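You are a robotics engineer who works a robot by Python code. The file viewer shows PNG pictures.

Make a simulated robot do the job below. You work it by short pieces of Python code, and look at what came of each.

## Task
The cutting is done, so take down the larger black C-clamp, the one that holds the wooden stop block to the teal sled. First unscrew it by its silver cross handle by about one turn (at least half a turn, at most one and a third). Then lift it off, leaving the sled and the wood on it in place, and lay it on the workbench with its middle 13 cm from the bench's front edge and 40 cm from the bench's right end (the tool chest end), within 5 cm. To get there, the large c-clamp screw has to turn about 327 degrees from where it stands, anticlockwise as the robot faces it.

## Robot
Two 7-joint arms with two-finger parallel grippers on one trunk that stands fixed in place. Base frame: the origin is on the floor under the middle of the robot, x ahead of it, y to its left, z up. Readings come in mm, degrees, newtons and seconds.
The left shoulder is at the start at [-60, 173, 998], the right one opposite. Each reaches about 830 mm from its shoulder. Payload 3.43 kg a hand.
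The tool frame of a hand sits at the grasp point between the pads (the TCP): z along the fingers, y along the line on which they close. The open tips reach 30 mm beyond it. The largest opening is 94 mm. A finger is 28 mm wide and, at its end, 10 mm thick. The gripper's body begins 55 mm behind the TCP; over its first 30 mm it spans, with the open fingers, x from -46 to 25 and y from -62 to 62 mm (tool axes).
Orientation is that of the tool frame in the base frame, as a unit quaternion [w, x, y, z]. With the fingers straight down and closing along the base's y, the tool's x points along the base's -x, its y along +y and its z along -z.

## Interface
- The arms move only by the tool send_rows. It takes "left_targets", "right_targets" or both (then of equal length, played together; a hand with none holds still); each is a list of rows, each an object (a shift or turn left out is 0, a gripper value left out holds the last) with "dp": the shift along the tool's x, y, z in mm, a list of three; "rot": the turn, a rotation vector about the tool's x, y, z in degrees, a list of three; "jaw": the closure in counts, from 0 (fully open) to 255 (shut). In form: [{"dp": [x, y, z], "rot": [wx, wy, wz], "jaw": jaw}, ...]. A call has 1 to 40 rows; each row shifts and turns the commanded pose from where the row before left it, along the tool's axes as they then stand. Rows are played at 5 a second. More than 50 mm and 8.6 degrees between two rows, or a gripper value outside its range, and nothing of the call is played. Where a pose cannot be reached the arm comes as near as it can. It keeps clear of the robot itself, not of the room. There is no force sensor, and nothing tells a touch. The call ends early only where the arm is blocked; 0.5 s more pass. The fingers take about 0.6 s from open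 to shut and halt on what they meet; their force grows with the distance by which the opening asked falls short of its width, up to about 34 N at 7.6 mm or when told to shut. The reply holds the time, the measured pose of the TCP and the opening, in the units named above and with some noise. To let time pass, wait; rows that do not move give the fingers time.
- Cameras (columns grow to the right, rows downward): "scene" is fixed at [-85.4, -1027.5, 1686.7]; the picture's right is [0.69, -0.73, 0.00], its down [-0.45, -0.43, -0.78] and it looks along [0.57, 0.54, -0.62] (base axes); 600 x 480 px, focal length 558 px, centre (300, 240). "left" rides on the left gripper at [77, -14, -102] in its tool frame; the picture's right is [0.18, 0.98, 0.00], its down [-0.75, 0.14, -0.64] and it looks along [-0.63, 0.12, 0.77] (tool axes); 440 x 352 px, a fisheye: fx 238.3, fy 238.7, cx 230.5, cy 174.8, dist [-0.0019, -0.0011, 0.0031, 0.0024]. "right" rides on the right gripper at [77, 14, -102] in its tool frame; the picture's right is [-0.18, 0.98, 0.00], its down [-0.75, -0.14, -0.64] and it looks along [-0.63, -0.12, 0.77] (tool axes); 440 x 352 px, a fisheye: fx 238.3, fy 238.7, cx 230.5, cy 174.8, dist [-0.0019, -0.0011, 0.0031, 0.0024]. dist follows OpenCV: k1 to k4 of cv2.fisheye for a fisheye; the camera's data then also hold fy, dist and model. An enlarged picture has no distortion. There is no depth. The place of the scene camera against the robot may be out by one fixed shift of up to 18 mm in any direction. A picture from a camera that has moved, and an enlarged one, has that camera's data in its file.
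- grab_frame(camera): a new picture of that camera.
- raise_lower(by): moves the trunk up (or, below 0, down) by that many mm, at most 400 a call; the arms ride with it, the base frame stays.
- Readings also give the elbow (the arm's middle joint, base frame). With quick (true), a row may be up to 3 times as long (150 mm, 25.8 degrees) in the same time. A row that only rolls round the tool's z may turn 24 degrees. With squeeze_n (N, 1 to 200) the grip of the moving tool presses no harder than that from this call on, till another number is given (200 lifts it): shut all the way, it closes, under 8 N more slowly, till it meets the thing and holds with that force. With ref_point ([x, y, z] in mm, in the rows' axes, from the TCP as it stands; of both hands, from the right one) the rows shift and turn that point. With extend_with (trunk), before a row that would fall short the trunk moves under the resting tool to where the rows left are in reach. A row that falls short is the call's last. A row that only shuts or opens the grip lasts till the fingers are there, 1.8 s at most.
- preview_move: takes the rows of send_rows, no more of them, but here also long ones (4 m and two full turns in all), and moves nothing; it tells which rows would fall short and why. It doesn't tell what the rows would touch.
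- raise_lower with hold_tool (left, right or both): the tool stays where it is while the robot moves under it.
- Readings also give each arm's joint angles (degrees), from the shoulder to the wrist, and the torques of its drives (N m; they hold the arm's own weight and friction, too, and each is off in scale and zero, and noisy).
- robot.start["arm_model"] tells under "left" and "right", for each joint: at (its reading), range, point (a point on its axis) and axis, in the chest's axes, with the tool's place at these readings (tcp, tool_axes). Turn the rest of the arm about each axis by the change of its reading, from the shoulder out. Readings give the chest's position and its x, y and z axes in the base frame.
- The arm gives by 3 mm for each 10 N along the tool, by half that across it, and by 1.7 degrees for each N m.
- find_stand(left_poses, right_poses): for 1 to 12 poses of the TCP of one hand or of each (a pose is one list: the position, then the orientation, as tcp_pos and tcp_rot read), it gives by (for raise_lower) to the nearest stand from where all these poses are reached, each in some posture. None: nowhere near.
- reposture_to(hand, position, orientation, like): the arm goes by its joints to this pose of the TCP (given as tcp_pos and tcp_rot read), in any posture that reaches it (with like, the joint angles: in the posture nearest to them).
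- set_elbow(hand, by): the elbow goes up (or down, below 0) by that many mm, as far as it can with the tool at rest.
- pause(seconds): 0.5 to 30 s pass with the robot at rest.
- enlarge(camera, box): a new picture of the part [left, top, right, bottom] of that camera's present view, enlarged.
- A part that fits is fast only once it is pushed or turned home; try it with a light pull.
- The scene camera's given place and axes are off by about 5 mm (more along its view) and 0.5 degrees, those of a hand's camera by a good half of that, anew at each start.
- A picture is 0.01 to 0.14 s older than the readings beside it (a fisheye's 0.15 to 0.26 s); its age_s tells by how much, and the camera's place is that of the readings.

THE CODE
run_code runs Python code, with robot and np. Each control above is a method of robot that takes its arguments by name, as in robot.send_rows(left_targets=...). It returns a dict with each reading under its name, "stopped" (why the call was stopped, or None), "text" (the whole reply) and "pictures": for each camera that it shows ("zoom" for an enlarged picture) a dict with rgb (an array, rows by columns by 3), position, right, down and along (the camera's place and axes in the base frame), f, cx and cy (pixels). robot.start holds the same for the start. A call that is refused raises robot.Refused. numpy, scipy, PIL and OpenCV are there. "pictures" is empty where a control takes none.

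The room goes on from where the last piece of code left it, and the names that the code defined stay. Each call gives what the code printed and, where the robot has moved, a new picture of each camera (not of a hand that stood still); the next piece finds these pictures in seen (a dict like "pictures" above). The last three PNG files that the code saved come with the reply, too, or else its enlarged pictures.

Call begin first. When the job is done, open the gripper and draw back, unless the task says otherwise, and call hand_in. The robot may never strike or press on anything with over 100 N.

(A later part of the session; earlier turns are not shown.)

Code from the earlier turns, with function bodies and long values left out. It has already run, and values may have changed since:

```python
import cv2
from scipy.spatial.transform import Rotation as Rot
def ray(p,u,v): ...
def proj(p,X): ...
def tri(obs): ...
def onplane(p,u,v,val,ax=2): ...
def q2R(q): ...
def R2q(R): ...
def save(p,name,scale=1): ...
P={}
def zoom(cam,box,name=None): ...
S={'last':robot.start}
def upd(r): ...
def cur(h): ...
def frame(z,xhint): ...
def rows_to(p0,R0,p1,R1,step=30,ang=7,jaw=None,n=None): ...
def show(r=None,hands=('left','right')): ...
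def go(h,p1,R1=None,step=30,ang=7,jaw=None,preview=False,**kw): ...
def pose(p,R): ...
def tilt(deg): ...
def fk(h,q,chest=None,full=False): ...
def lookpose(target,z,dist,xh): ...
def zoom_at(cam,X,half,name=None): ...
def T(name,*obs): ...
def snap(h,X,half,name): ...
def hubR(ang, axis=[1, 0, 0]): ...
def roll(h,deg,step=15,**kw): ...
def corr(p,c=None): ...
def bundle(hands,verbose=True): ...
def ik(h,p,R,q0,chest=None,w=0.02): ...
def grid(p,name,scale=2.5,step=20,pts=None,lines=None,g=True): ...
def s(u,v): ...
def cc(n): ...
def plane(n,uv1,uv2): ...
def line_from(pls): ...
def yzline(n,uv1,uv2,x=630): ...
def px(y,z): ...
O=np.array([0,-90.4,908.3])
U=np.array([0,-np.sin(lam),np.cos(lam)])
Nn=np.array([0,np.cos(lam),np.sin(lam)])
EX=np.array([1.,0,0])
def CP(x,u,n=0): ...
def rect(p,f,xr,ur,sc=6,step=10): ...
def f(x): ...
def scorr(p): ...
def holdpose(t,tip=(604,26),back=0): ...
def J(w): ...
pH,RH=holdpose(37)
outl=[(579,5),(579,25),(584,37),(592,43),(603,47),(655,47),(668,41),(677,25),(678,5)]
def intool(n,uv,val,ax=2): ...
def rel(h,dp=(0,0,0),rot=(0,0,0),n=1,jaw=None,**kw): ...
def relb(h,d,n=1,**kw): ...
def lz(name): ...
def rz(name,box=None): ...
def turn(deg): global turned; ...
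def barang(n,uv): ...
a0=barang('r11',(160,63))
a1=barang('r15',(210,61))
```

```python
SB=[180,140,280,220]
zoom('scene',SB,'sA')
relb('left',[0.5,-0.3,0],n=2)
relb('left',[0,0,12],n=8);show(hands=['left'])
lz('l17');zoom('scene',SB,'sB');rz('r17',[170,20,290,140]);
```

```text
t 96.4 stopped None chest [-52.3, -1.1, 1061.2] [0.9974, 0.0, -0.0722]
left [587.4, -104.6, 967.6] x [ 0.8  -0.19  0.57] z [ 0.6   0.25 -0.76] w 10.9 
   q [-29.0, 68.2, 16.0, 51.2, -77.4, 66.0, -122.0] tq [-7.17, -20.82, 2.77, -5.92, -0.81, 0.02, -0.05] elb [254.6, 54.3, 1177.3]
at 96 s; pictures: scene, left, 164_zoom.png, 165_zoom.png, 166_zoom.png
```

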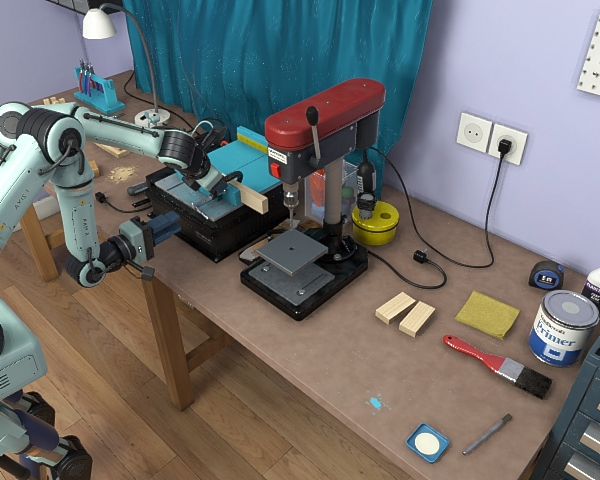

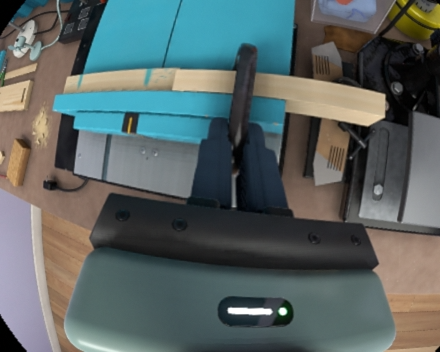

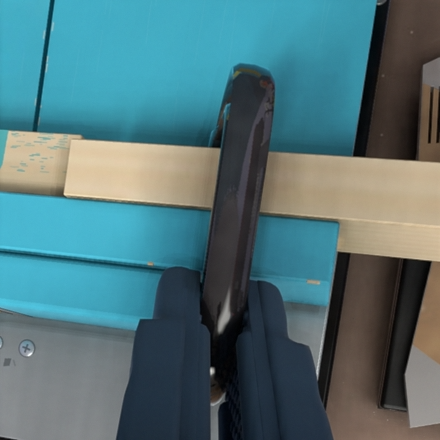

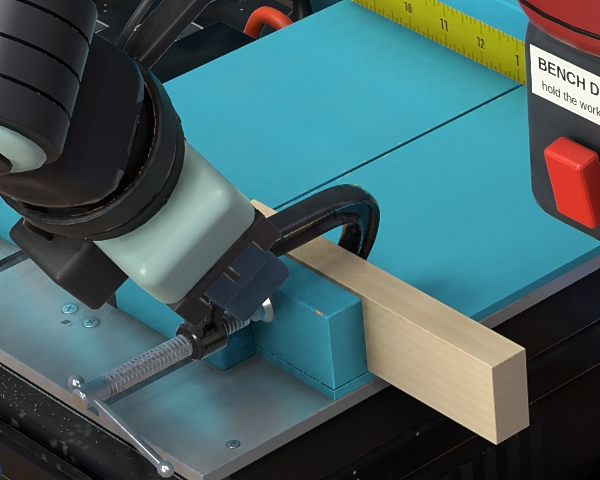

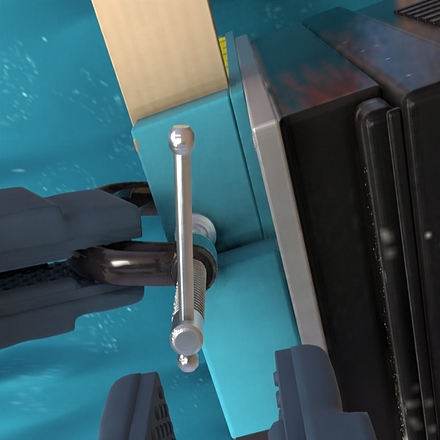

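```python
relb('left',[0.3,-0.6,12],n=8);show(hands=['left'])
zoom('scene',SB,'sC')
def blockdiff(a,b):
    A=cv2.cvtColor(P[a]['rgb'],cv2.COLOR_RGB2GRAY)[330:460,450:545].astype('f');B=cv2.cvtColor(P[b]['rgb'],cv2.COLOR_RGB2GRAY)[330:460,450:545].astype('f')
    return cv2.phaseCorrelate(A,B)[0],np.abs(A-B).mean()
d=blockdiff('sA','sC');print(d)
if np.hypot(*d[0])<2.5:
    relb('left',[0.2,0,14],n=9);relb('left',[0,0,32],n=8);show(hands=['left'])
    zoom('scene',SB,'sD');print(blockdiff('sA','sD'))
lz('l18');
```

```text
t 98.4 stopped None chest [-52.3, -1.1, 1061.2] [0.9974, 0.0, -0.0722]
left [588.4, -105.7, 979.6] x [ 0.8  -0.19  0.57] z [ 0.6   0.25 -0.76] w 10.9 
   q [-29.4, 68.1, 16.3, 49.3, -76.7, 67.0, -123.9] tq [-7.12, -20.99, 2.57, -6.07, -0.94, -0.08, -0.04] elb [252.8, 53.7, 1177.3]
((0.48365319509584737, 0.43461789486163127), np.float32(11.940162))
t 103.0 stopped None chest [-52.3, -1.1, 1061.2] [0.9974, 0.0, -0.0722]
left [587.4, -104.9, 1027.0] x [ 0.8  -0.19  0.57] z [ 0.6   0.25 -0.76] w 10.9 
   q [-31.1, 66.1, 17.3, 44.7, -74.2, 71.1, -129.5] tq [-7.19, -20.61, 2.27, -6.14, -0.92, -0.14, -0.03] elb [246.7, 48.3, 1191.3]
((0.3990376720916018, 0.6182552955336575), np.float32(13.353117))
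at 103 s; pictures: scene, left, 169_zoom.png, 172_zoom.png, 173_zoom.png
```

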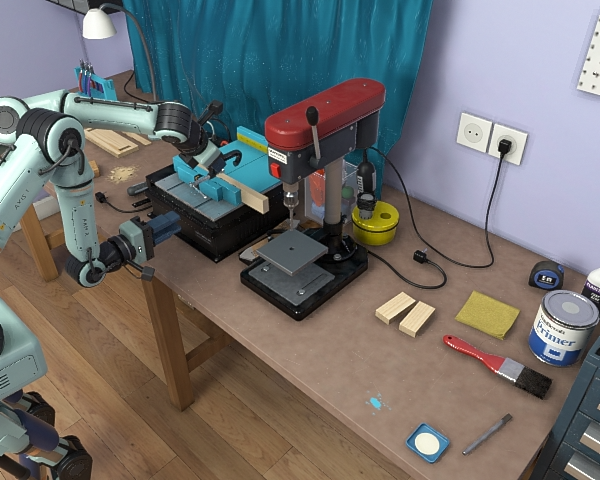

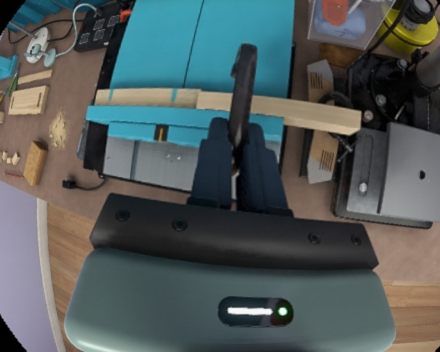

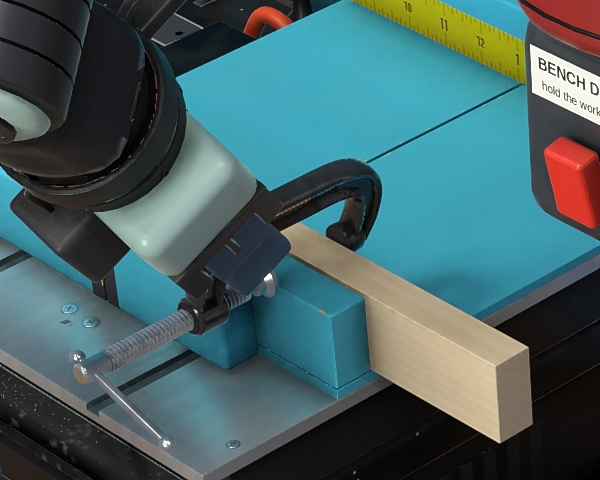

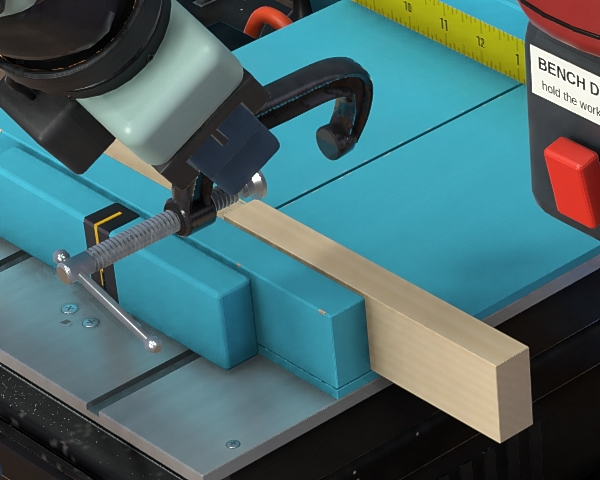

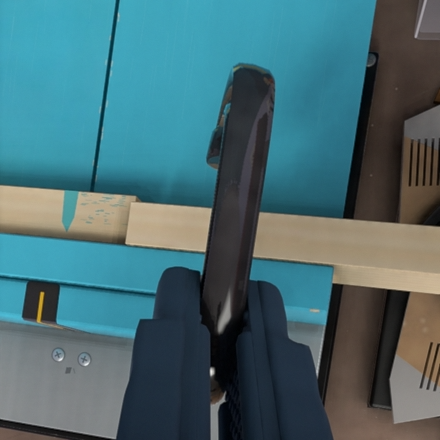

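```python
Rc0=Rot.from_matrix(np.column_stack([EX,Nn,U]))   # clamp axes (x,n,u)
pL0=np.array([586.3,-105.1,955.7])
c_in_L=(RH.inv().apply(O-pL0),RH.inv()*Rc0)
def clamp_from_left(p=None,R=None):
    if p is None: p,R=cur('left')
    return p+R.apply(c_in_L[0]),R*c_in_L[1]
phi=np.radians(20)
Rg=frame([-np.sin(phi),np.cos(phi),0],[1,0,0])       # right tool in clamp axes
pg=np.array([634,2,39.3])-Rg.apply([0,0,30])
def right_from_clamp(o,Rc,back=0): return o+Rc.apply(pg-Rg.apply([0,0,back])),Rc*Rg
def left_from_clamp(o,Rc):
    R=Rc*c_in_L[1].inv();return o-R.apply(c_in_L[0]),R
RcH=Rot.from_euler('z',-45,degrees=True);oH=np.array([430,-60,1040.])-RcH.apply([634,0,39.3])
pLH,RLH=left_from_clamp(oH,RcH);pRH,RRH=right_from_clamp(oH,RcH)
q,e=ik('left',pLH,RLH,np.array(S['last']['left_joint angles']));print('L',pLH,q,e,fk('left',q,full=True)[2][3])
for q0 in ([10,40,20,110,0,-60,-80],[40,60,60,110,0,-60,-120],[60,90,80,110,0,-30,-160],[60,60,80,110,-90,30,-90],[60,60,80,110,90,30,90]):
    q,e=ik('right',pRH,RRH,np.array(q0,float));print('R',q,round(e,1),fk('right',q,full=True)[2][3])
# lay pose
dirh=np.array([0.83,-0.56,0]);dirh/=np.linalg.norm(dirh)
ex=-dirh;nn=np.array([0,0,-1.]);RcP=Rot.from_matrix(np.column_stack([ex,nn,np.cross(ex,nn)]))
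oP=np.array([547,-547,760+7.])-RcP.apply([605,0,20])
pRP,RRP=right_from_clamp(oP,RcP);print('lay',pRP,RRP.as_matrix())
print(robot.find_stand(right_poses=[pose(pRP,RRP),pose(pRP+[0,0,80],RRP)])['text'])
for q0 in ([10,40,20,50,0,60,0],):
    q,e=ik('right',pRP,RRP,np.array(q0,float));print('R',q,round(e,1),fk('right',q,full=True)[2][3])
s0=scorr(P['s0'])
for n,uv in dict(w1=(375,316),w1b=(388,326),w2=(399,330),w2b=(414,338),brush=(445,340),drillFR=(298,322),drillBR=(368,267),spot=(376,403),edge=(415,479),edge2=(200,311),end=(518,479)).items(): print(n,onplane(s0,*uv,760))
```

```text
L [ 397.05  -25.49 1050.31] [  11.35   19.56   45.42  117.49  -50.35   26.59 -160.95] 0.03259422776082964 [ 131.1  274.7 1325.8]
R [ 15.48  26.74   1.66 120.94 -89.26 -69.15 -68.57] 0.0 [ 165.13 -311.2  1285.64]
R [ 41.13  30.6   32.58 120.94 -96.36 -55.49 -67.82] 0.0 [ 147.88 -368.27 1255.66]
R [  71.61   74.66   87.43  120.98  -12.1    16.8  -172.  ] 0.0 [ 107.8  -470.22 1030.71]
R [  69.58   97.89  102.62  120.96  -66.78   33.94 -126.21] 0.0 [ 111.93 -432.63  915.74]
R [ 61.91  44.3   61.38 120.97  69.3   36.2  118.6 ] 0.0 [ 126.55 -432.47 1187.38]
lay [ 503.66 -541.04  793.19] [[-0.78  0.56  0.28]
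 [ 0.53  0.83 -0.19]
 [-0.34  0.   -0.94]]
by: 0.0
R [ 30.59  54.6   -7.66  58.56 -12.37  32.62   5.95] 0.0 [ 225.39 -367.94 1138.97]
w1 [ 661.45 -537.84  760.  ]
w1b [ 656.39 -577.58  760.  ]
w2 [ 663.01 -602.38  760.  ]
w2b [ 665.74 -639.74  760.  ]
brush [ 705.95 -691.85  760.  ]
drillFR [ 530.47 -422.7   760.  ]
drillBR [ 784.87 -422.07  760.  ]
spot [ 477.18 -680.54  760.  ]
edge [ 399.33 -822.78  760.  ]
edge2 [ 403.53 -233.65  760.  ]
end [ 518.56 -951.09  760.  ]
at 103 s; pictures: scene
```

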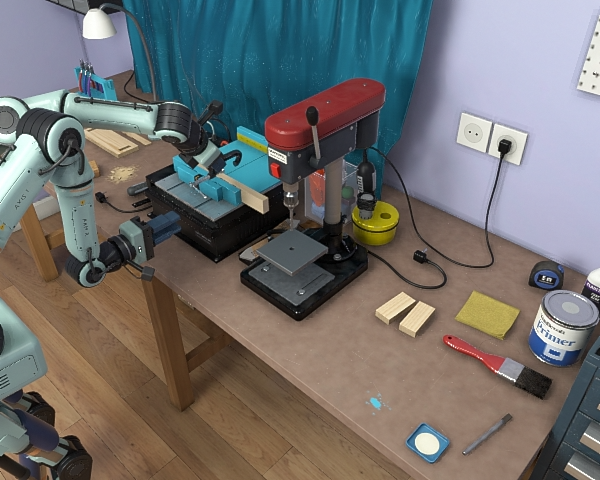

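```python
phi=np.radians(15)
Rg=frame([-np.sin(phi),np.cos(phi),0],[1,0,0]);pg=np.array([634,2.5,39.3])-Rg.apply([0,0,30])
pRP,RRP=right_from_clamp(oP,RcP)
print(go('right',[400,-230,930],hubR(-60),preview=True))
go('right',[400,-230,930],hubR(-60),step=25,jaw=0);show(hands=['right'])
R1=frame([0.45,-0.35,-0.82],[-0.8,0.5,-0.3])
print(go('right',[420,-520,960],R1,preview=True))
go('right',[420,-520,960],R1,step=25);show(hands=['right'])
def full(h,name):
    p=robot.grab_frame(camera=h)['pictures'][h];p['tcp'],p['R']=cur(h);p['hand']=h;P[name]=p;return p
full('right','g1');rz('g1a',[20,0,220,160]);rz('g1b',[160,0,360,160]);
```

```text
every row is in reach
t 105.1 stopped None chest [-52.3, -1.2, 1061.2] [0.9974, 0.0, -0.0722]
right [397.5, -229.6, 931.8] x [ 0.   -0.5  -0.87] z [ 1.  0. -0.] w 93.7 
   q [-3.8, 46.6, -26.7, 144.8, -15.1, -107.0, -33.9] tq [-2.83, -10.92, -0.2, 0.02, -0.14, -1.05, -0.01] elb [248.1, -239.8, 1229.0]
every row is in reach
t 108.1 stopped None chest [-52.5, -1.2, 1061.2] [0.9974, 0.0, -0.0721]
right [423.5, -520.3, 958.4] x [-0.71  0.42 -0.57] z [ 0.45 -0.35 -0.82] w 93.7 
   q [2.5, 22.6, -39.3, 100.4, 5.9, 11.0, -11.2] tq [-2.93, -10.46, -0.58, -6.01, -0.07, -0.52, -0.02] elb [147.2, -301.8, 1309.5]
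at 108 s; pictures: scene, right, 182_zoom.png, 183_zoom.png
```

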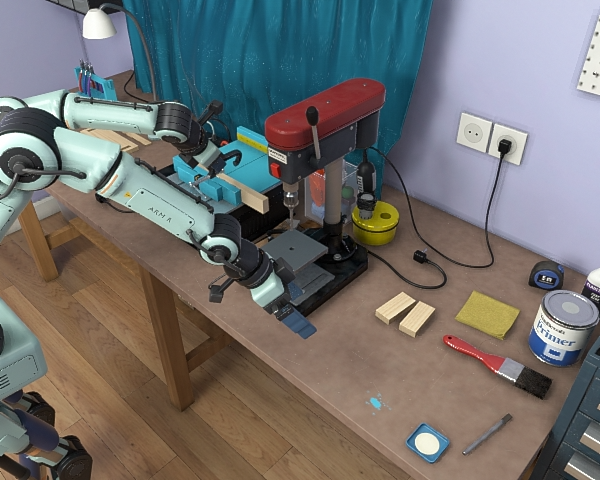

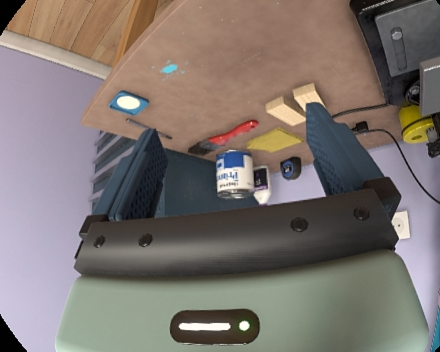

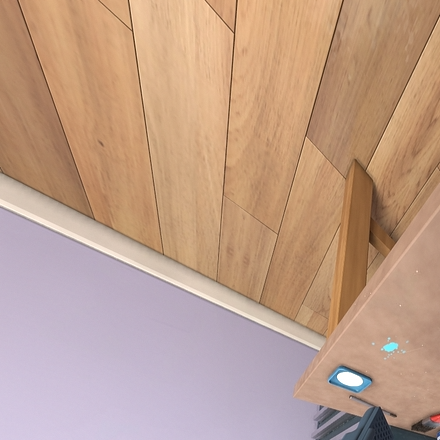

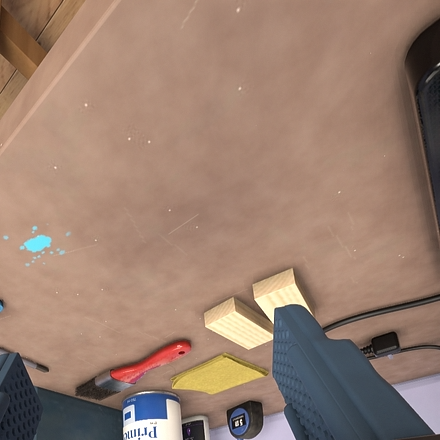

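```python
rz('g1c',[60,30,200,170])
R2=frame([0.5,-0.1,-0.86],[-0.86,0.1,-0.5])
print(go('right',[440,-650,900],R2,preview=True))
go('right',[440,-650,900],R2,step=25);show(hands=['right'])
full('right','g2');rz('g2a',[30,10,190,170]);rz('g2b',[190,0,350,160]);
```

```text
every row is in reach
t 109.9 stopped None chest [-52.3, -0.9, 1061.2] [0.9974, -0.0001, -0.0722]
right [438.3, -649.7, 902.0] x [-0.86  0.1  -0.51] z [ 0.5  -0.1  -0.86] w 93.7 
   q [50.0, 43.0, 1.4, 56.2, 14.6, 40.5, -56.1] tq [-1.81, -19.43, 1.02, -6.19, 0.37, -0.34, -0.08] elb [146.6, -420.4, 1179.2]
at 110 s; pictures: scene, right, 185_zoom.png, 189_zoom.png, 190_zoom.png
```

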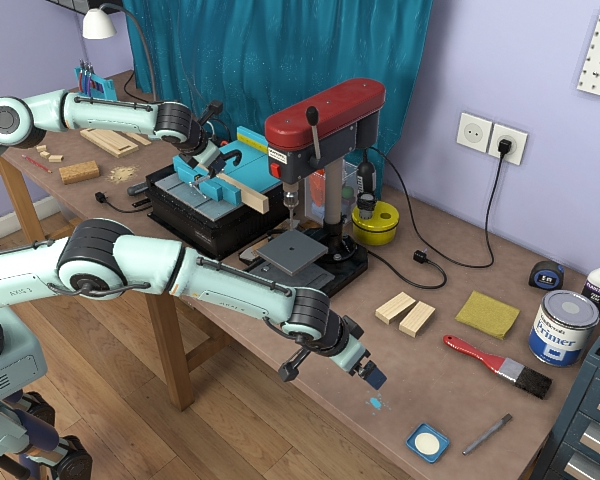

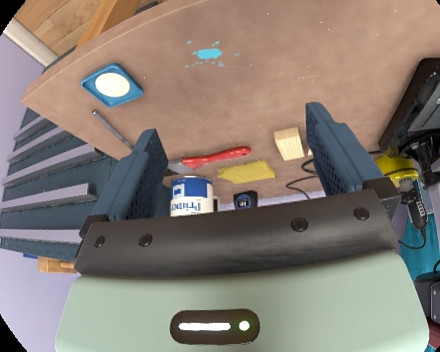

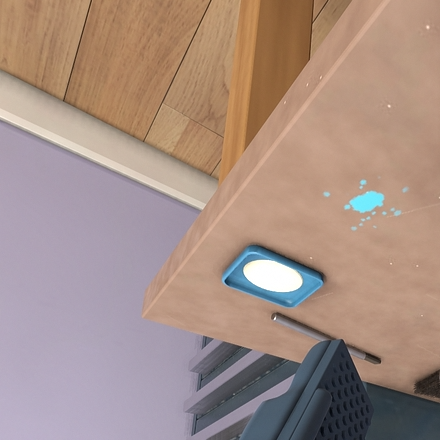

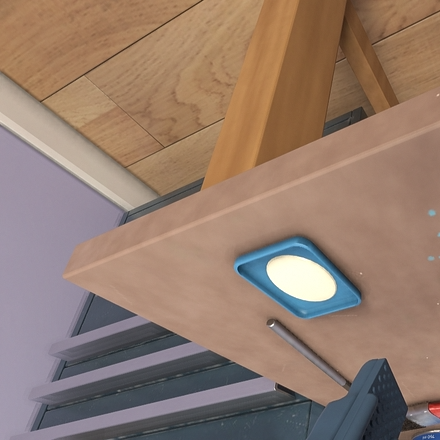

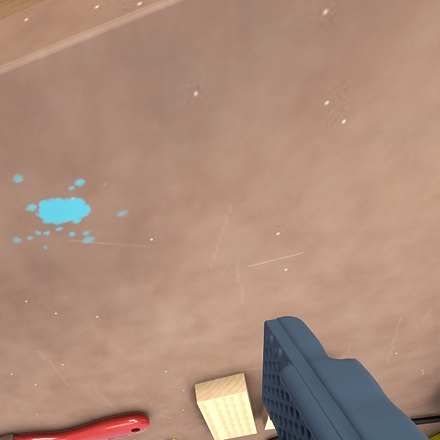

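```python
for n in ('r0z2','r1z'):
    P[n]['hand']='right';P[n]['R']=q2R([0,0,1,0])
for nm,ob in dict(a=[('g1b',86,105),('g2b',196,94),('g1c',389,106)],b=[('g1b',129,139),('g2b',327,103)],c=[('g1b',149,142),('g2b',344,122)],d=[('g1b',169,210),('g2b',278,234)],e=[('g1b',96,240),('g2b',152,240)],spot=[('g1b',38,243),('g2b',64,210),('g1c',367,201),('r0z2',256,209),('r1z',364,218)],corner=[('g1c',143,317),('g2a',63,277),('r0z2',78,200),('r1z',123,210)]).items():
    print(nm,tri([(cc(n),u,v) for n,u,v in ob]))
for z in (757,760):
    print(z,'front',onplane(cc('g2b'),0,70,z),onplane(cc('g2b'),172,0,z),onplane(cc('g2a'),300,177,z),'end',onplane(cc('g2a'),64,278,z),onplane(cc('g2a'),275,382,z),onplane(cc('g1c'),300,362,z))
```

```text
a (array([ 455.83, -604.35,  741.34]), [24.6, 9.3, 17.0])
b (array([ 469.34, -562.54,  761.57]), [0.7, 0.7])
c (array([ 479.41, -554.76,  761.66]), [0.7, 0.7])
d (array([ 529.64, -578.27,  762.2 ]), [1.1, 1.1])
e (array([ 511.58, -641.3 ,  761.68]), [1.3, 1.3])
spot (array([ 479.93, -678.18,  762.17]), [1.7, 0.8, 1.8, 1.6, 1.5])
corner (array([ 417.05, -940.61,  764.7 ]), [2.0, 2.4, 2.0, 1.5])
757 front [ 422.04 -679.47  757.  ] [ 421.89 -615.81  757.  ] [ 420.73 -750.6   757.  ] end [ 423.5  -958.89  757.  ] [ 594.37 -960.53  757.  ] [ 569.36 -951.74  757.  ]
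760 front [ 420.55 -678.56  760.  ] [ 420.39 -615.87  760.  ] [ 419.25 -748.59  760.  ] end [ 421.98 -953.71  760.  ] [ 590.24 -955.32  760.  ] [ 566.41 -945.44  760.  ]
at 110 s; pictures: none, as the robot has not moved
```

```python
GOAL=np.array([549.5,-548,761.])
RcH=Rot.from_euler('z',-35,degrees=True)*Rot.from_euler('x',5,degrees=True);oH=np.array([460,-70,1060.])-RcH.apply([634,0,39.3])
pLH,RLH=left_from_clamp(oH,RcH);pRH,RRH=right_from_clamp(oH,RcH)
q,e=ik('left',pLH,RLH,np.array(S['last']['left_joint angles']));print('L',pLH,q,e,fk('left',q,full=True)[2][3])
q,e=ik('right',pRH,RRH,np.array([50,40,40,110,-60,-40,-80.]));print('R',pRH,q,e,fk('right',q,full=True)[2][3])
t=go('left',pLH,RLH,step=12,ang=3,preview=True);print(t)
if 'every row' in t: go('left',pLH,RLH,step=12,ang=3);show()
lz('l19');
```

```text
L [ 421.04  -42.48 1070.37] [  -9.94   20.17   28.64  111.53  -60.47   33.06 -141.99] 0.01965125327839548 [ 133.49  234.2  1336.67]
R [ 451.23  -96.06 1057.69] [  40.74   36.44   34.34  108.56 -105.83  -60.45  -58.2 ] 0.014800138248697036 [ 166.51 -374.9  1230.2 ]
every row is in reach
t 113.6 stopped None chest [-52.2, -1.0, 1061.4] [0.9974, 0.0, -0.0714]
left [423.1, -44.8, 1068.4] x [ 0.62 -0.5   0.6 ] z [ 0.54 -0.29 -0.79] w 10.9 
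   q [-6.5, 21.7, 33.3, 111.4, -64.1, 34.8, -139.3] tq [-4.08, -12.51, 4.46, -6.2, -0.31, -0.56, -0.04] elb [143.8, 236.6, 1334.1]
right [438.0, -649.9, 901.6] x [-0.86  0.09 -0.51] z [ 0.5  -0.1  -0.86] w 93.7 
   q [50.0, 42.9, 1.3, 56.5, 14.6, 40.3, -56.0] tq [-2.48, -19.3, 1.01, -6.23, 0.29, -0.32, -0.03] elb [145.8, -422.8, 1186.1]
at 114 s; pictures: scene, left, 194_zoom.png
```

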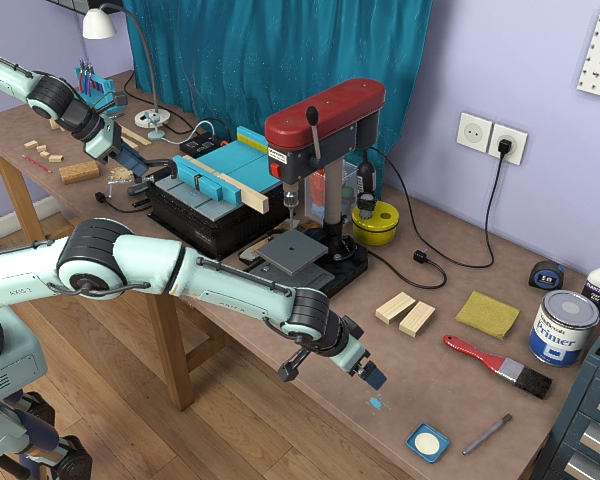

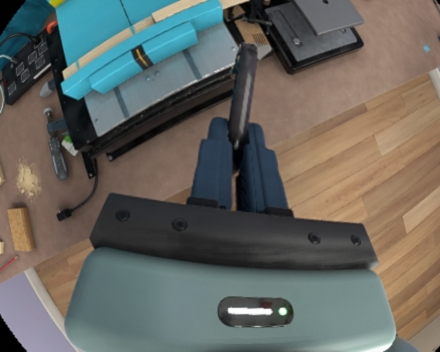

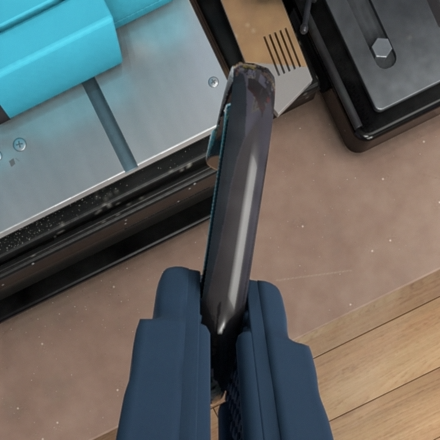

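```python
oc,Rc=clamp_from_left()
pPre,RPre=right_from_clamp(oc,Rc,back=70)
W1=(np.array([450,-420,1010.]),frame([0.95,0.1,-0.3],[0,-0.5,-0.86]))
p0,R0=cur('right')
rows=rows_to(p0,R0,*W1,step=25,ang=6)+rows_to(*W1,pPre,RPre,step=20,ang=5,jaw=J(30))
print(len(rows),pPre);t=robot.preview_move(right_targets=rows[:40])['text'];print(t)
if 'every row' in t:
    go('right',*W1,step=25,ang=6);show(hands=['right'])
    t=go('right',pPre,RPre,step=20,ang=5,preview=True);print(t)
    if 'every row' in t: go('right',pPre,RPre,step=20,ang=5,jaw=J(30))
show()
```

```text
30 [ 429.49 -163.91 1049.57]
every row is in reach
t 116.4 stopped None chest [-52.0, -1.1, 1061.4] [0.9974, 0.0, -0.0715]
right [452.3, -421.2, 1009.8] x [-0.21 -0.54 -0.82] z [ 0.95  0.09 -0.3 ] w 93.7 
   q [100.6, 52.5, 87.0, 116.8, 11.8, -9.6, -117.7] tq [-0.3, -10.39, 7.58, -1.79, -0.27, 0.09, -0.1] elb [-28.0, -482.7, 1153.9]
every row is in reach
t 120.9 stopped None chest [-51.3, -0.3, 1060.7] [0.9974, 0.0, -0.0723]
left [422.8, -45.0, 1068.3] x [ 0.62 -0.5   0.6 ] z [ 0.53 -0.28 -0.8 ] w 10.9 
   q [-5.6, 21.9, 34.5, 111.2, -64.5, 35.3, -139.2] tq [-4.35, -12.46, 4.42, -6.34, -0.34, -0.52, -0.02] elb [140.4, 239.7, 1330.3]
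right [426.6, -164.9, 1051.0] x [ 0.94 -0.34  0.02] z [0.34 0.94 0.09] w 29.0 
   q [74.4, 92.7, 103.2, 107.8, -31.7, 44.7, -158.6] tq [-2.82, -11.57, 7.08, 1.82, 0.85, -0.34, -0.04] elb [88.6, -455.2, 939.8]
at 121 s; pictures: scene, right
```

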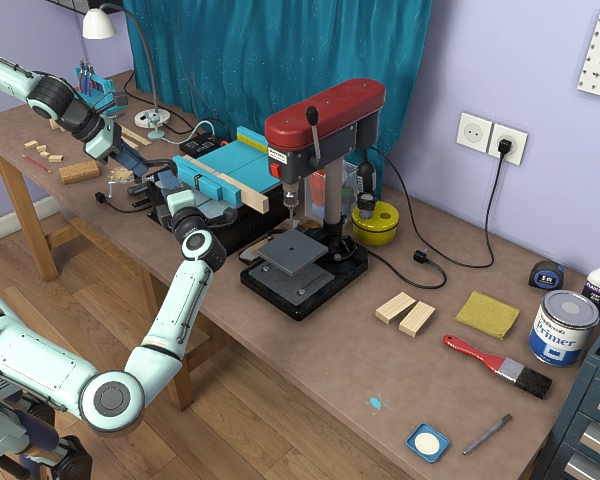

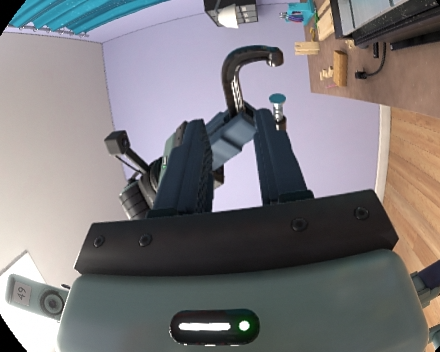

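```python
def model_lines(oc,Rc):
    W=lambda x,u,n=0: oc+Rc.apply([x,n,u])
    inner=[(595,5),(595,22),(598,28),(605,31.5),(653,31.5),(660,28),(662,22),(662,5)]
    return [[W(x,u) for x,u in outl],[W(x,u) for x,u in inner],[W(525,0),W(619,0)],[W(619,-7.7),W(619,7.7)],[W(658.5,-7),W(658.5,7)]]
oc,Rc=clamp_from_left()
rz('h1',[175,25,315,165]);grid(P['h1'],'a.png',scale=2,lines=model_lines(oc,Rc))
lz('h1l',) ;P['h1l2']=zoom('left',[180,20,400,200]);P['h1l2'].update(hand='left',tcp=cur('left')[0],R=cur('left')[1])
pr,Rr=cur('right')
tips=[pr+Rr.apply([a,b,30]) for a in (-13,13) for b in (-15,15)]
grid(P['h1l2'],'b.png',scale=2,lines=model_lines(oc,Rc),pts=tips)
```

```text
at 121 s; pictures: a.png, b.png
```

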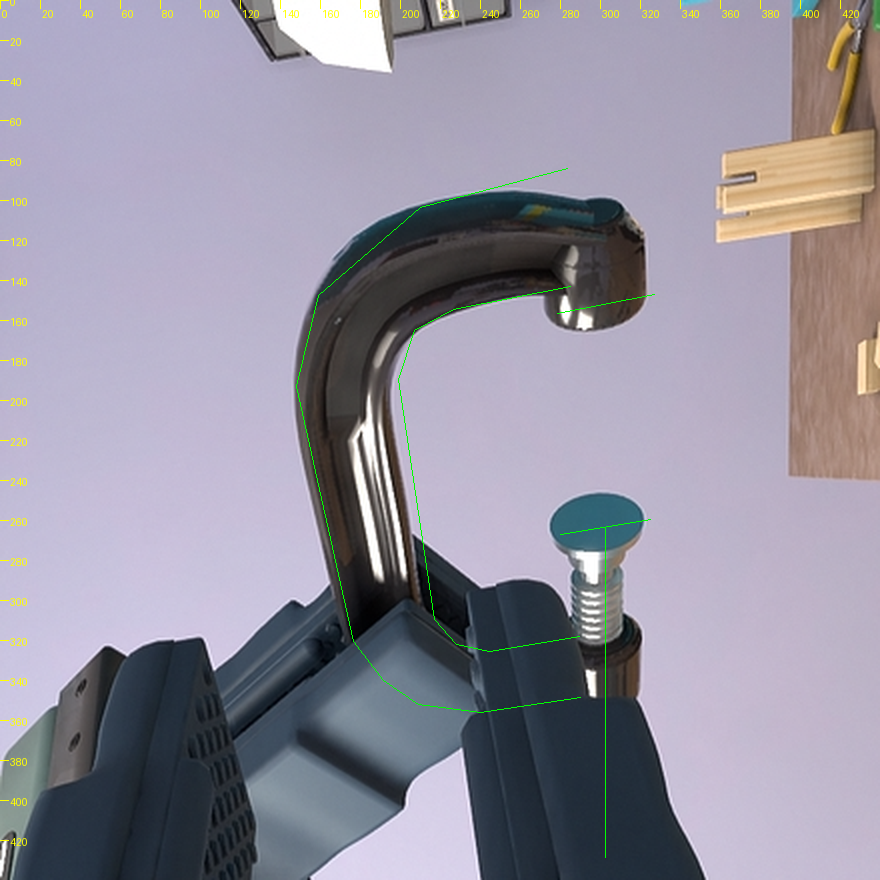

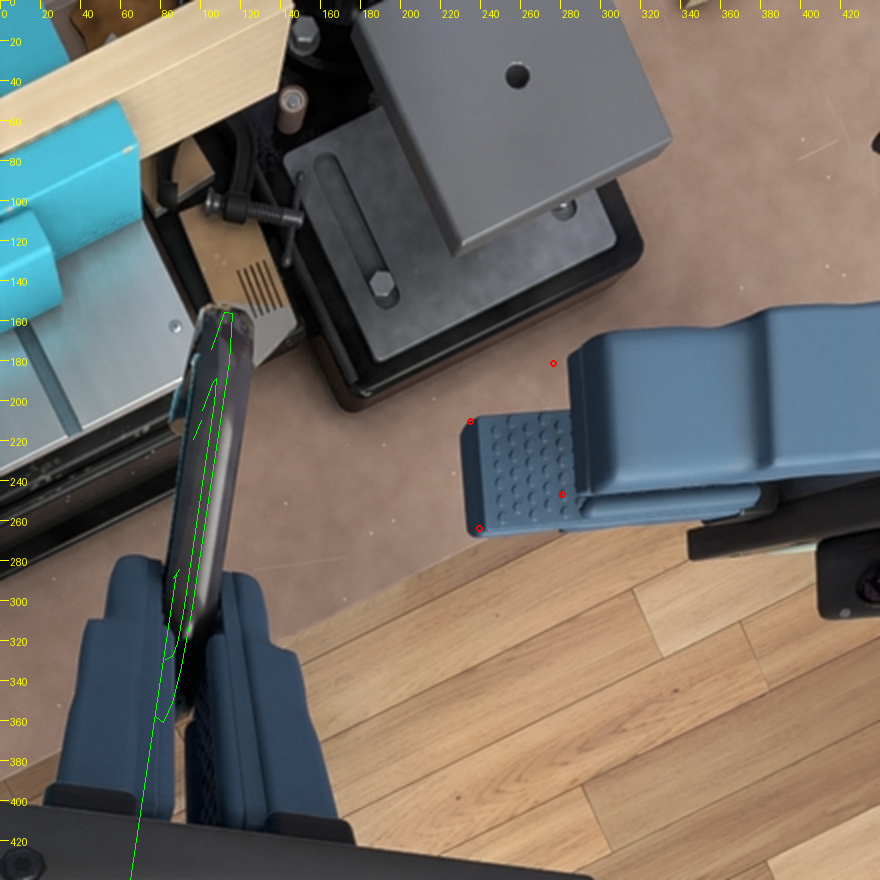

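```python
pg=np.array([634.5,4.5,39.8])-Rg.apply([0,0,30])
oc,Rc=clamp_from_left()
p1,R1=right_from_clamp(oc,Rc,back=20)
go('right',p1,R1,step=6);show()
oc,Rc=clamp_from_left()
rz('h2',[175,50,305,180]);grid(P['h2'],'a.png',scale=2,lines=model_lines(oc,Rc))
def lz2(name):
    z=zoom('left',[190,30,330,170],name);z.update(hand='left',tcp=cur('left')[0],R=cur('left')[1]);return z
lz2('h2l');pr,Rr=cur('right');grid(P['h2l'],'b.png',scale=2,lines=model_lines(oc,Rc),pts=[pr+Rr.apply([a,b,30]) for a in (-13,13) for b in (-15,15)])
print('right tip in clamp (x,n,u)',Rc.inv().apply(pr+Rr.apply([0,0,30])-oc))
```

```text
t 123.0 stopped None chest [-50.8, -0.1, 1060.7] [0.9973, 0.0, -0.0728]
left [423.5, -44.9, 1068.5] x [ 0.62 -0.5   0.6 ] z [ 0.53 -0.28 -0.8 ] w 10.9 
   q [-5.6, 21.9, 34.5, 111.1, -64.5, 35.4, -139.2] tq [-4.38, -12.37, 4.37, -6.06, -0.38, -0.64, -0.02] elb [140.4, 239.7, 1330.3]
right [449.9, -115.9, 1053.8] x [ 0.94 -0.34  0.02] z [0.34 0.94 0.09] w 29.0 
   q [67.4, 91.7, 100.2, 107.2, -34.2, 37.6, -157.0] tq [-3.23, -11.85, 6.79, 1.69, 0.61, -0.48, -0.06] elb [127.1, -441.4, 951.5]
right tip in clamp (x,n,u) [640.81 -14.25  39.16]
at 123 s; pictures: scene, right, a.png, b.png
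```

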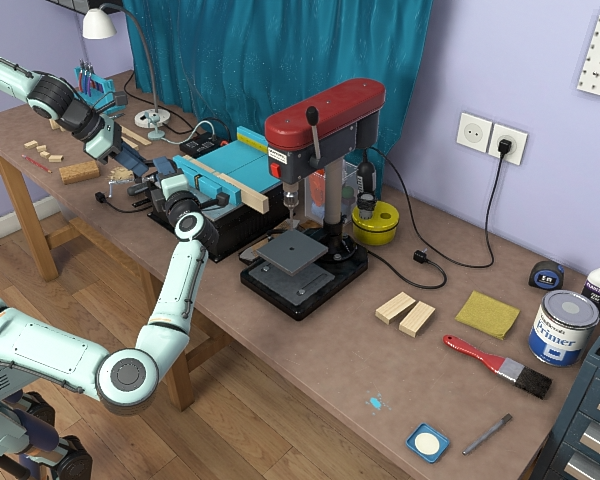

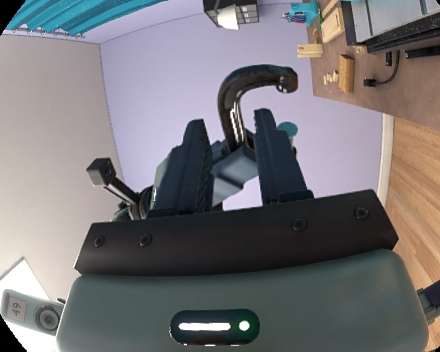

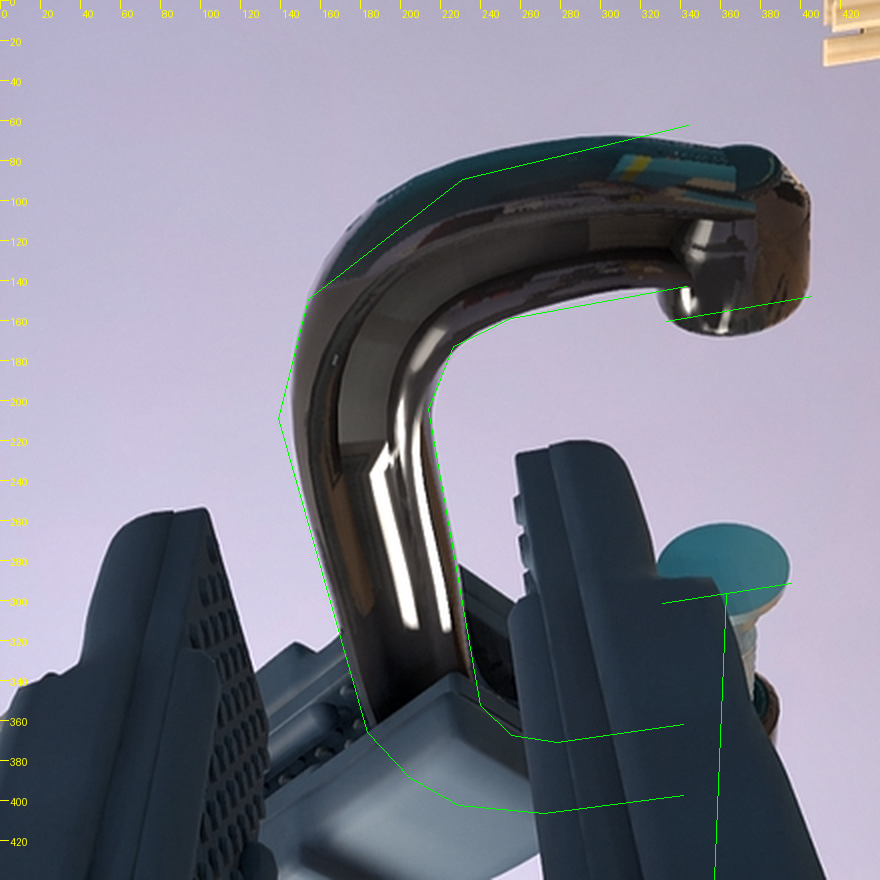

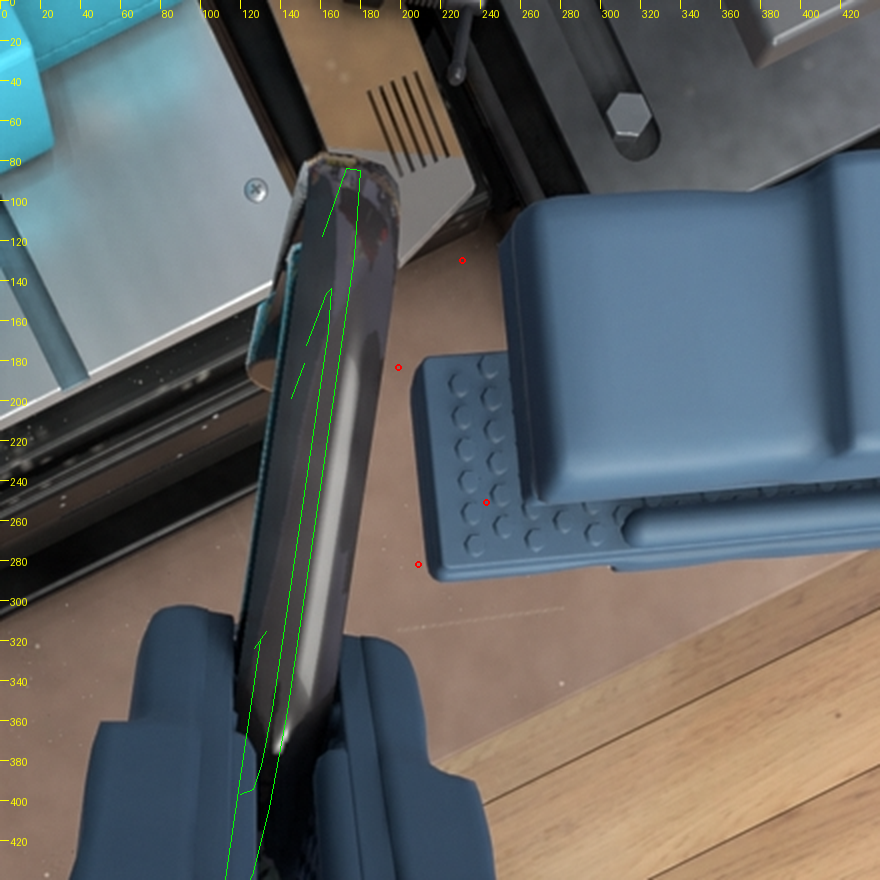

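```python
rel('right',(0,0,21),n=7,jaw=J(25));show()
oc,Rc=clamp_from_left()
rz('h3',[175,50,305,180]);grid(P['h3'],'a.png',scale=2,lines=model_lines(oc,Rc))
lz2('h3l');pr,Rr=cur('right');grid(P['h3l'],'b.png',scale=2,lines=model_lines(oc,Rc),pts=[pr+Rr.apply([a,b,30]) for a in (-13,13) for b in (-13,13)])
print('right tip in clamp (x,n,u)',Rc.inv().apply(pr+Rr.apply([0,0,30])-oc))
```

```text
t 124.9 stopped None chest [-50.8, -0.2, 1060.7] [0.9973, 0.0, -0.0728]
left [423.5, -44.9, 1068.5] x [ 0.62 -0.5   0.6 ] z [ 0.53 -0.28 -0.8 ] w 10.9 
   q [-5.6, 21.9, 34.5, 111.1, -64.5, 35.3, -139.2] tq [-4.35, -12.37, 4.31, -6.09, -0.37, -0.64, 0.0] elb [140.4, 239.7, 1330.3]
right [456.1, -95.8, 1053.4] x [ 0.94 -0.34  0.02] z [0.34 0.94 0.09] w 25.3 
   q [64.9, 91.3, 98.8, 107.4, -35.2, 34.7, -156.3] tq [-3.1, -10.81, 7.15, 2.21, 0.53, -0.52, -0.15] elb [138.3, -432.0, 949.6]
right tip in clamp (x,n,u) [634.41   5.66  36.9 ]
at 125 s; pictures: scene, right, a.png, b.png
```

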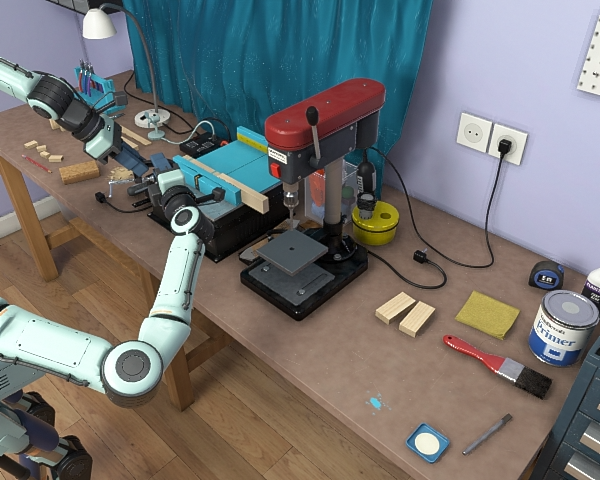

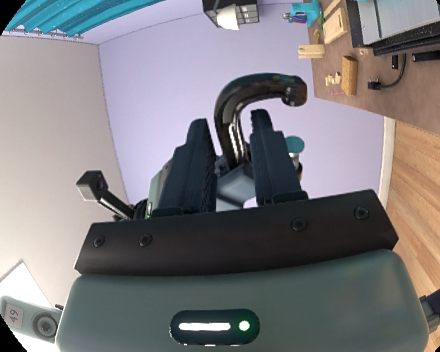

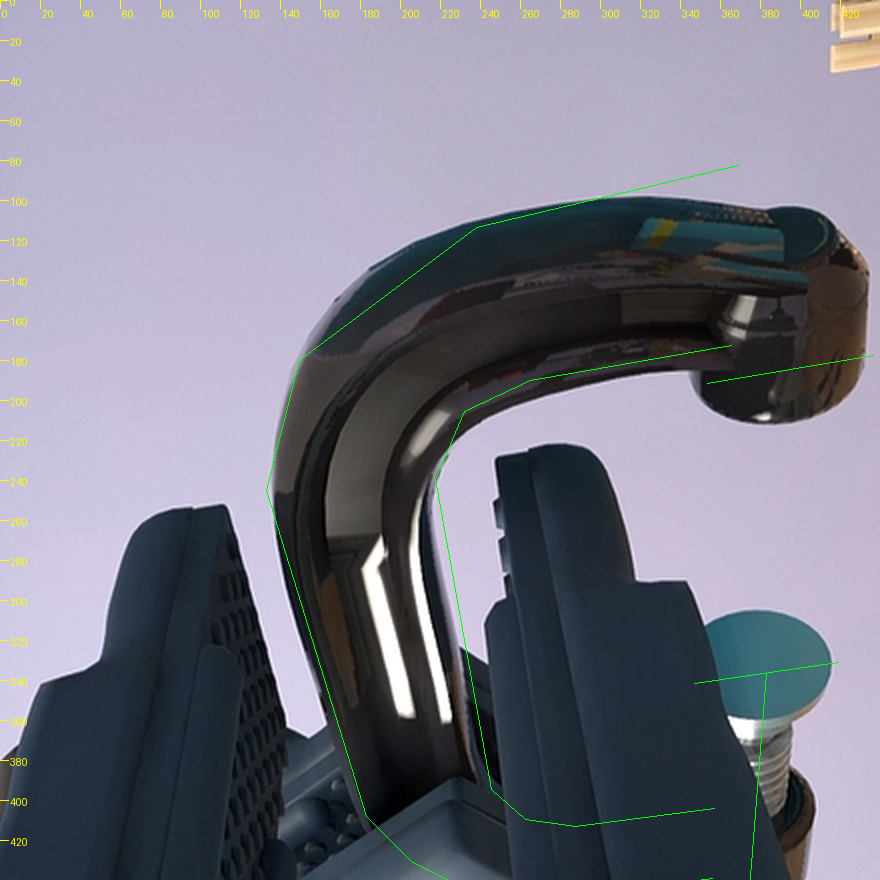

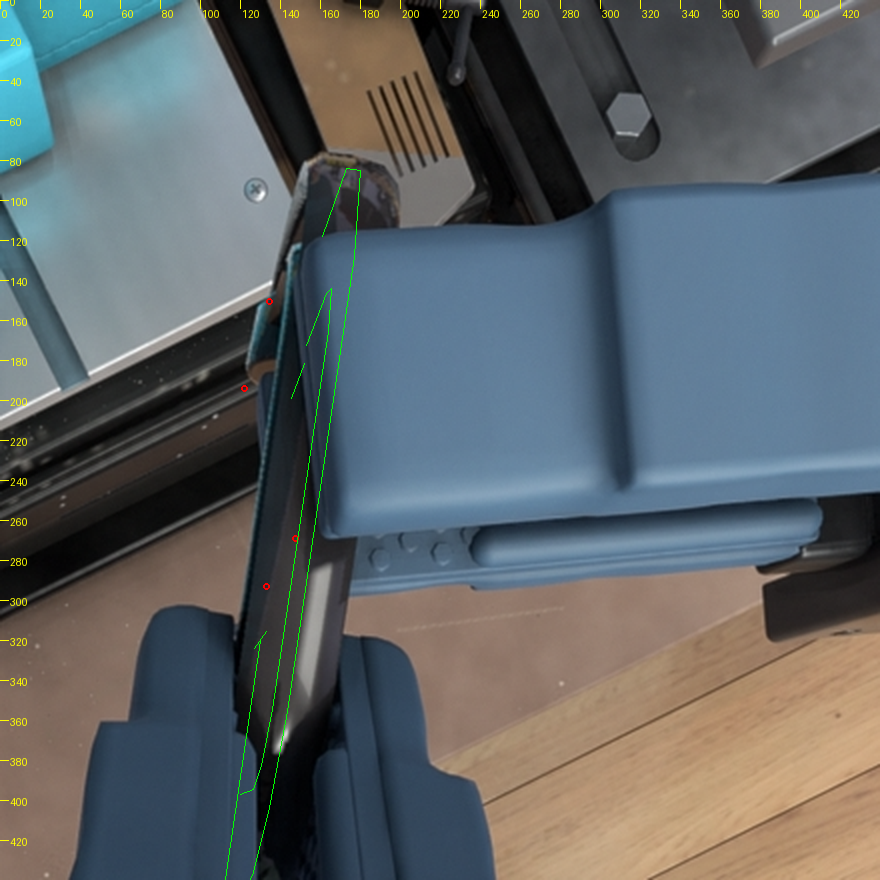

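```python
a,b=intool('h3',(112,253),28),intool('h3',(249,229),28);c,d=intool('h3',(146,310),26),intool('h3',(222,300),26);print(a,b,c,d)
off=(c[1]+d[1]-a[1]-b[1])/2;print(off)
rel('right',(0,off,1.5),n=3)
rel('right',n=1,jaw=255,squeeze_n=200);upd(robot.pause(seconds=0.5));show()
oc,Rc=clamp_from_left();pr,Rr=cur('right')
print('right tip in clamp (x,n,u)',Rc.inv().apply(pr+Rr.apply([0,0,30])-oc))
rz('h4',[175,50,305,180]);lz2('h4l');
```

```text
[ 13.5  -16.11  28.  ] [13.65 11.32 28.  ] [  0.69 -11.93  26.  ] [ 0.2   3.93 26.  ]
-1.6045589547723056
t 126.7 stopped None chest [-50.8, -0.2, 1060.7] [0.9973, 0.0, -0.0728]
left [423.4, -44.9, 1068.5] x [ 0.62 -0.5   0.6 ] z [ 0.54 -0.28 -0.79] w 10.9 
   q [-5.6, 21.8, 34.4, 111.2, -64.7, 35.1, -139.0] tq [-4.44, -12.34, 4.35, -6.11, -0.42, -0.6, 0.04] elb [143.3, 237.0, 1331.4]
right [456.4, -95.1, 1057.0] x [ 0.94 -0.34  0.02] z [0.33 0.94 0.1 ] w 14.5 
   q [64.7, 91.1, 98.9, 107.2, -35.1, 34.5, -156.0] tq [-3.29, -11.58, 7.09, 2.33, 0.49, -0.31, -0.19] elb [139.5, -433.1, 952.6]
right tip in clamp (x,n,u) [634.22   6.72  40.3 ]
at 127 s; pictures: scene, right, 215_zoom.png, 216_zoom.png
```

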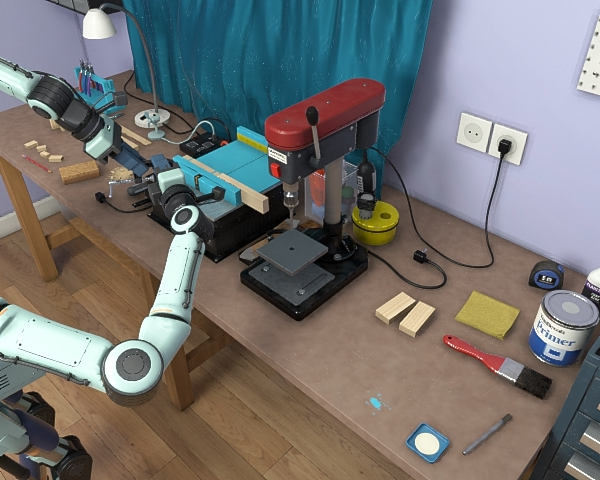

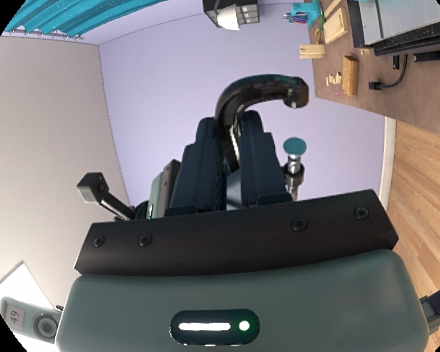

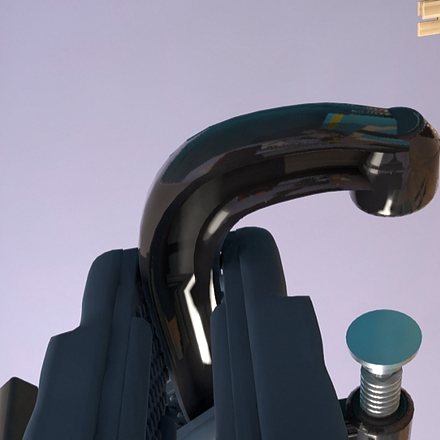

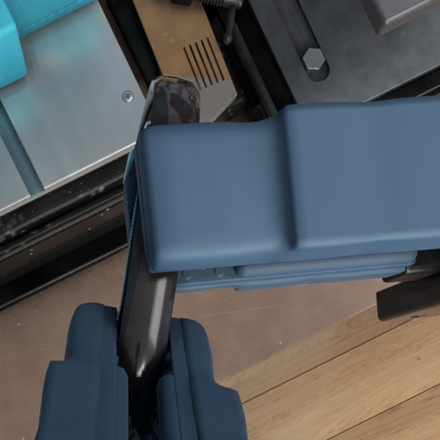

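```python
oc,Rc=clamp_from_left();pr,Rr=cur('right')
c_in_R=(Rr.inv().apply(oc-pr),Rr.inv()*Rc)
HB=[185,50,325,190]
rz('h5',HB)
rel('left',n=1,jaw=J(17));upd(robot.pause(seconds=1.0));show()
rz('h6',HB);lz2('h6l');
```

```text
t 128.4 stopped None chest [-50.8, -0.2, 1060.7] [0.9973, 0.0, -0.0728]
left [423.5, -44.9, 1068.4] x [ 0.62 -0.5   0.6 ] z [ 0.54 -0.28 -0.79] w 16.7 
   q [-5.6, 21.9, 34.4, 111.2, -64.7, 35.1, -139.0] tq [-4.06, -11.63, 3.98, -5.48, -0.29, -0.47, 0.0] elb [142.8, 241.2, 1330.0]
right [456.4, -95.1, 1057.1] x [ 0.94 -0.34  0.03] z [0.34 0.94 0.09] w 14.5 
   q [64.6, 90.8, 98.9, 107.2, -35.2, 34.6, -156.1] tq [-3.4, -11.04, 8.03, 2.07, 0.85, -0.59, -0.05] elb [138.9, -432.2, 952.1]
at 128 s; pictures: scene, left, 218_zoom.png, 221_zoom.png, 222_zoom.png
```

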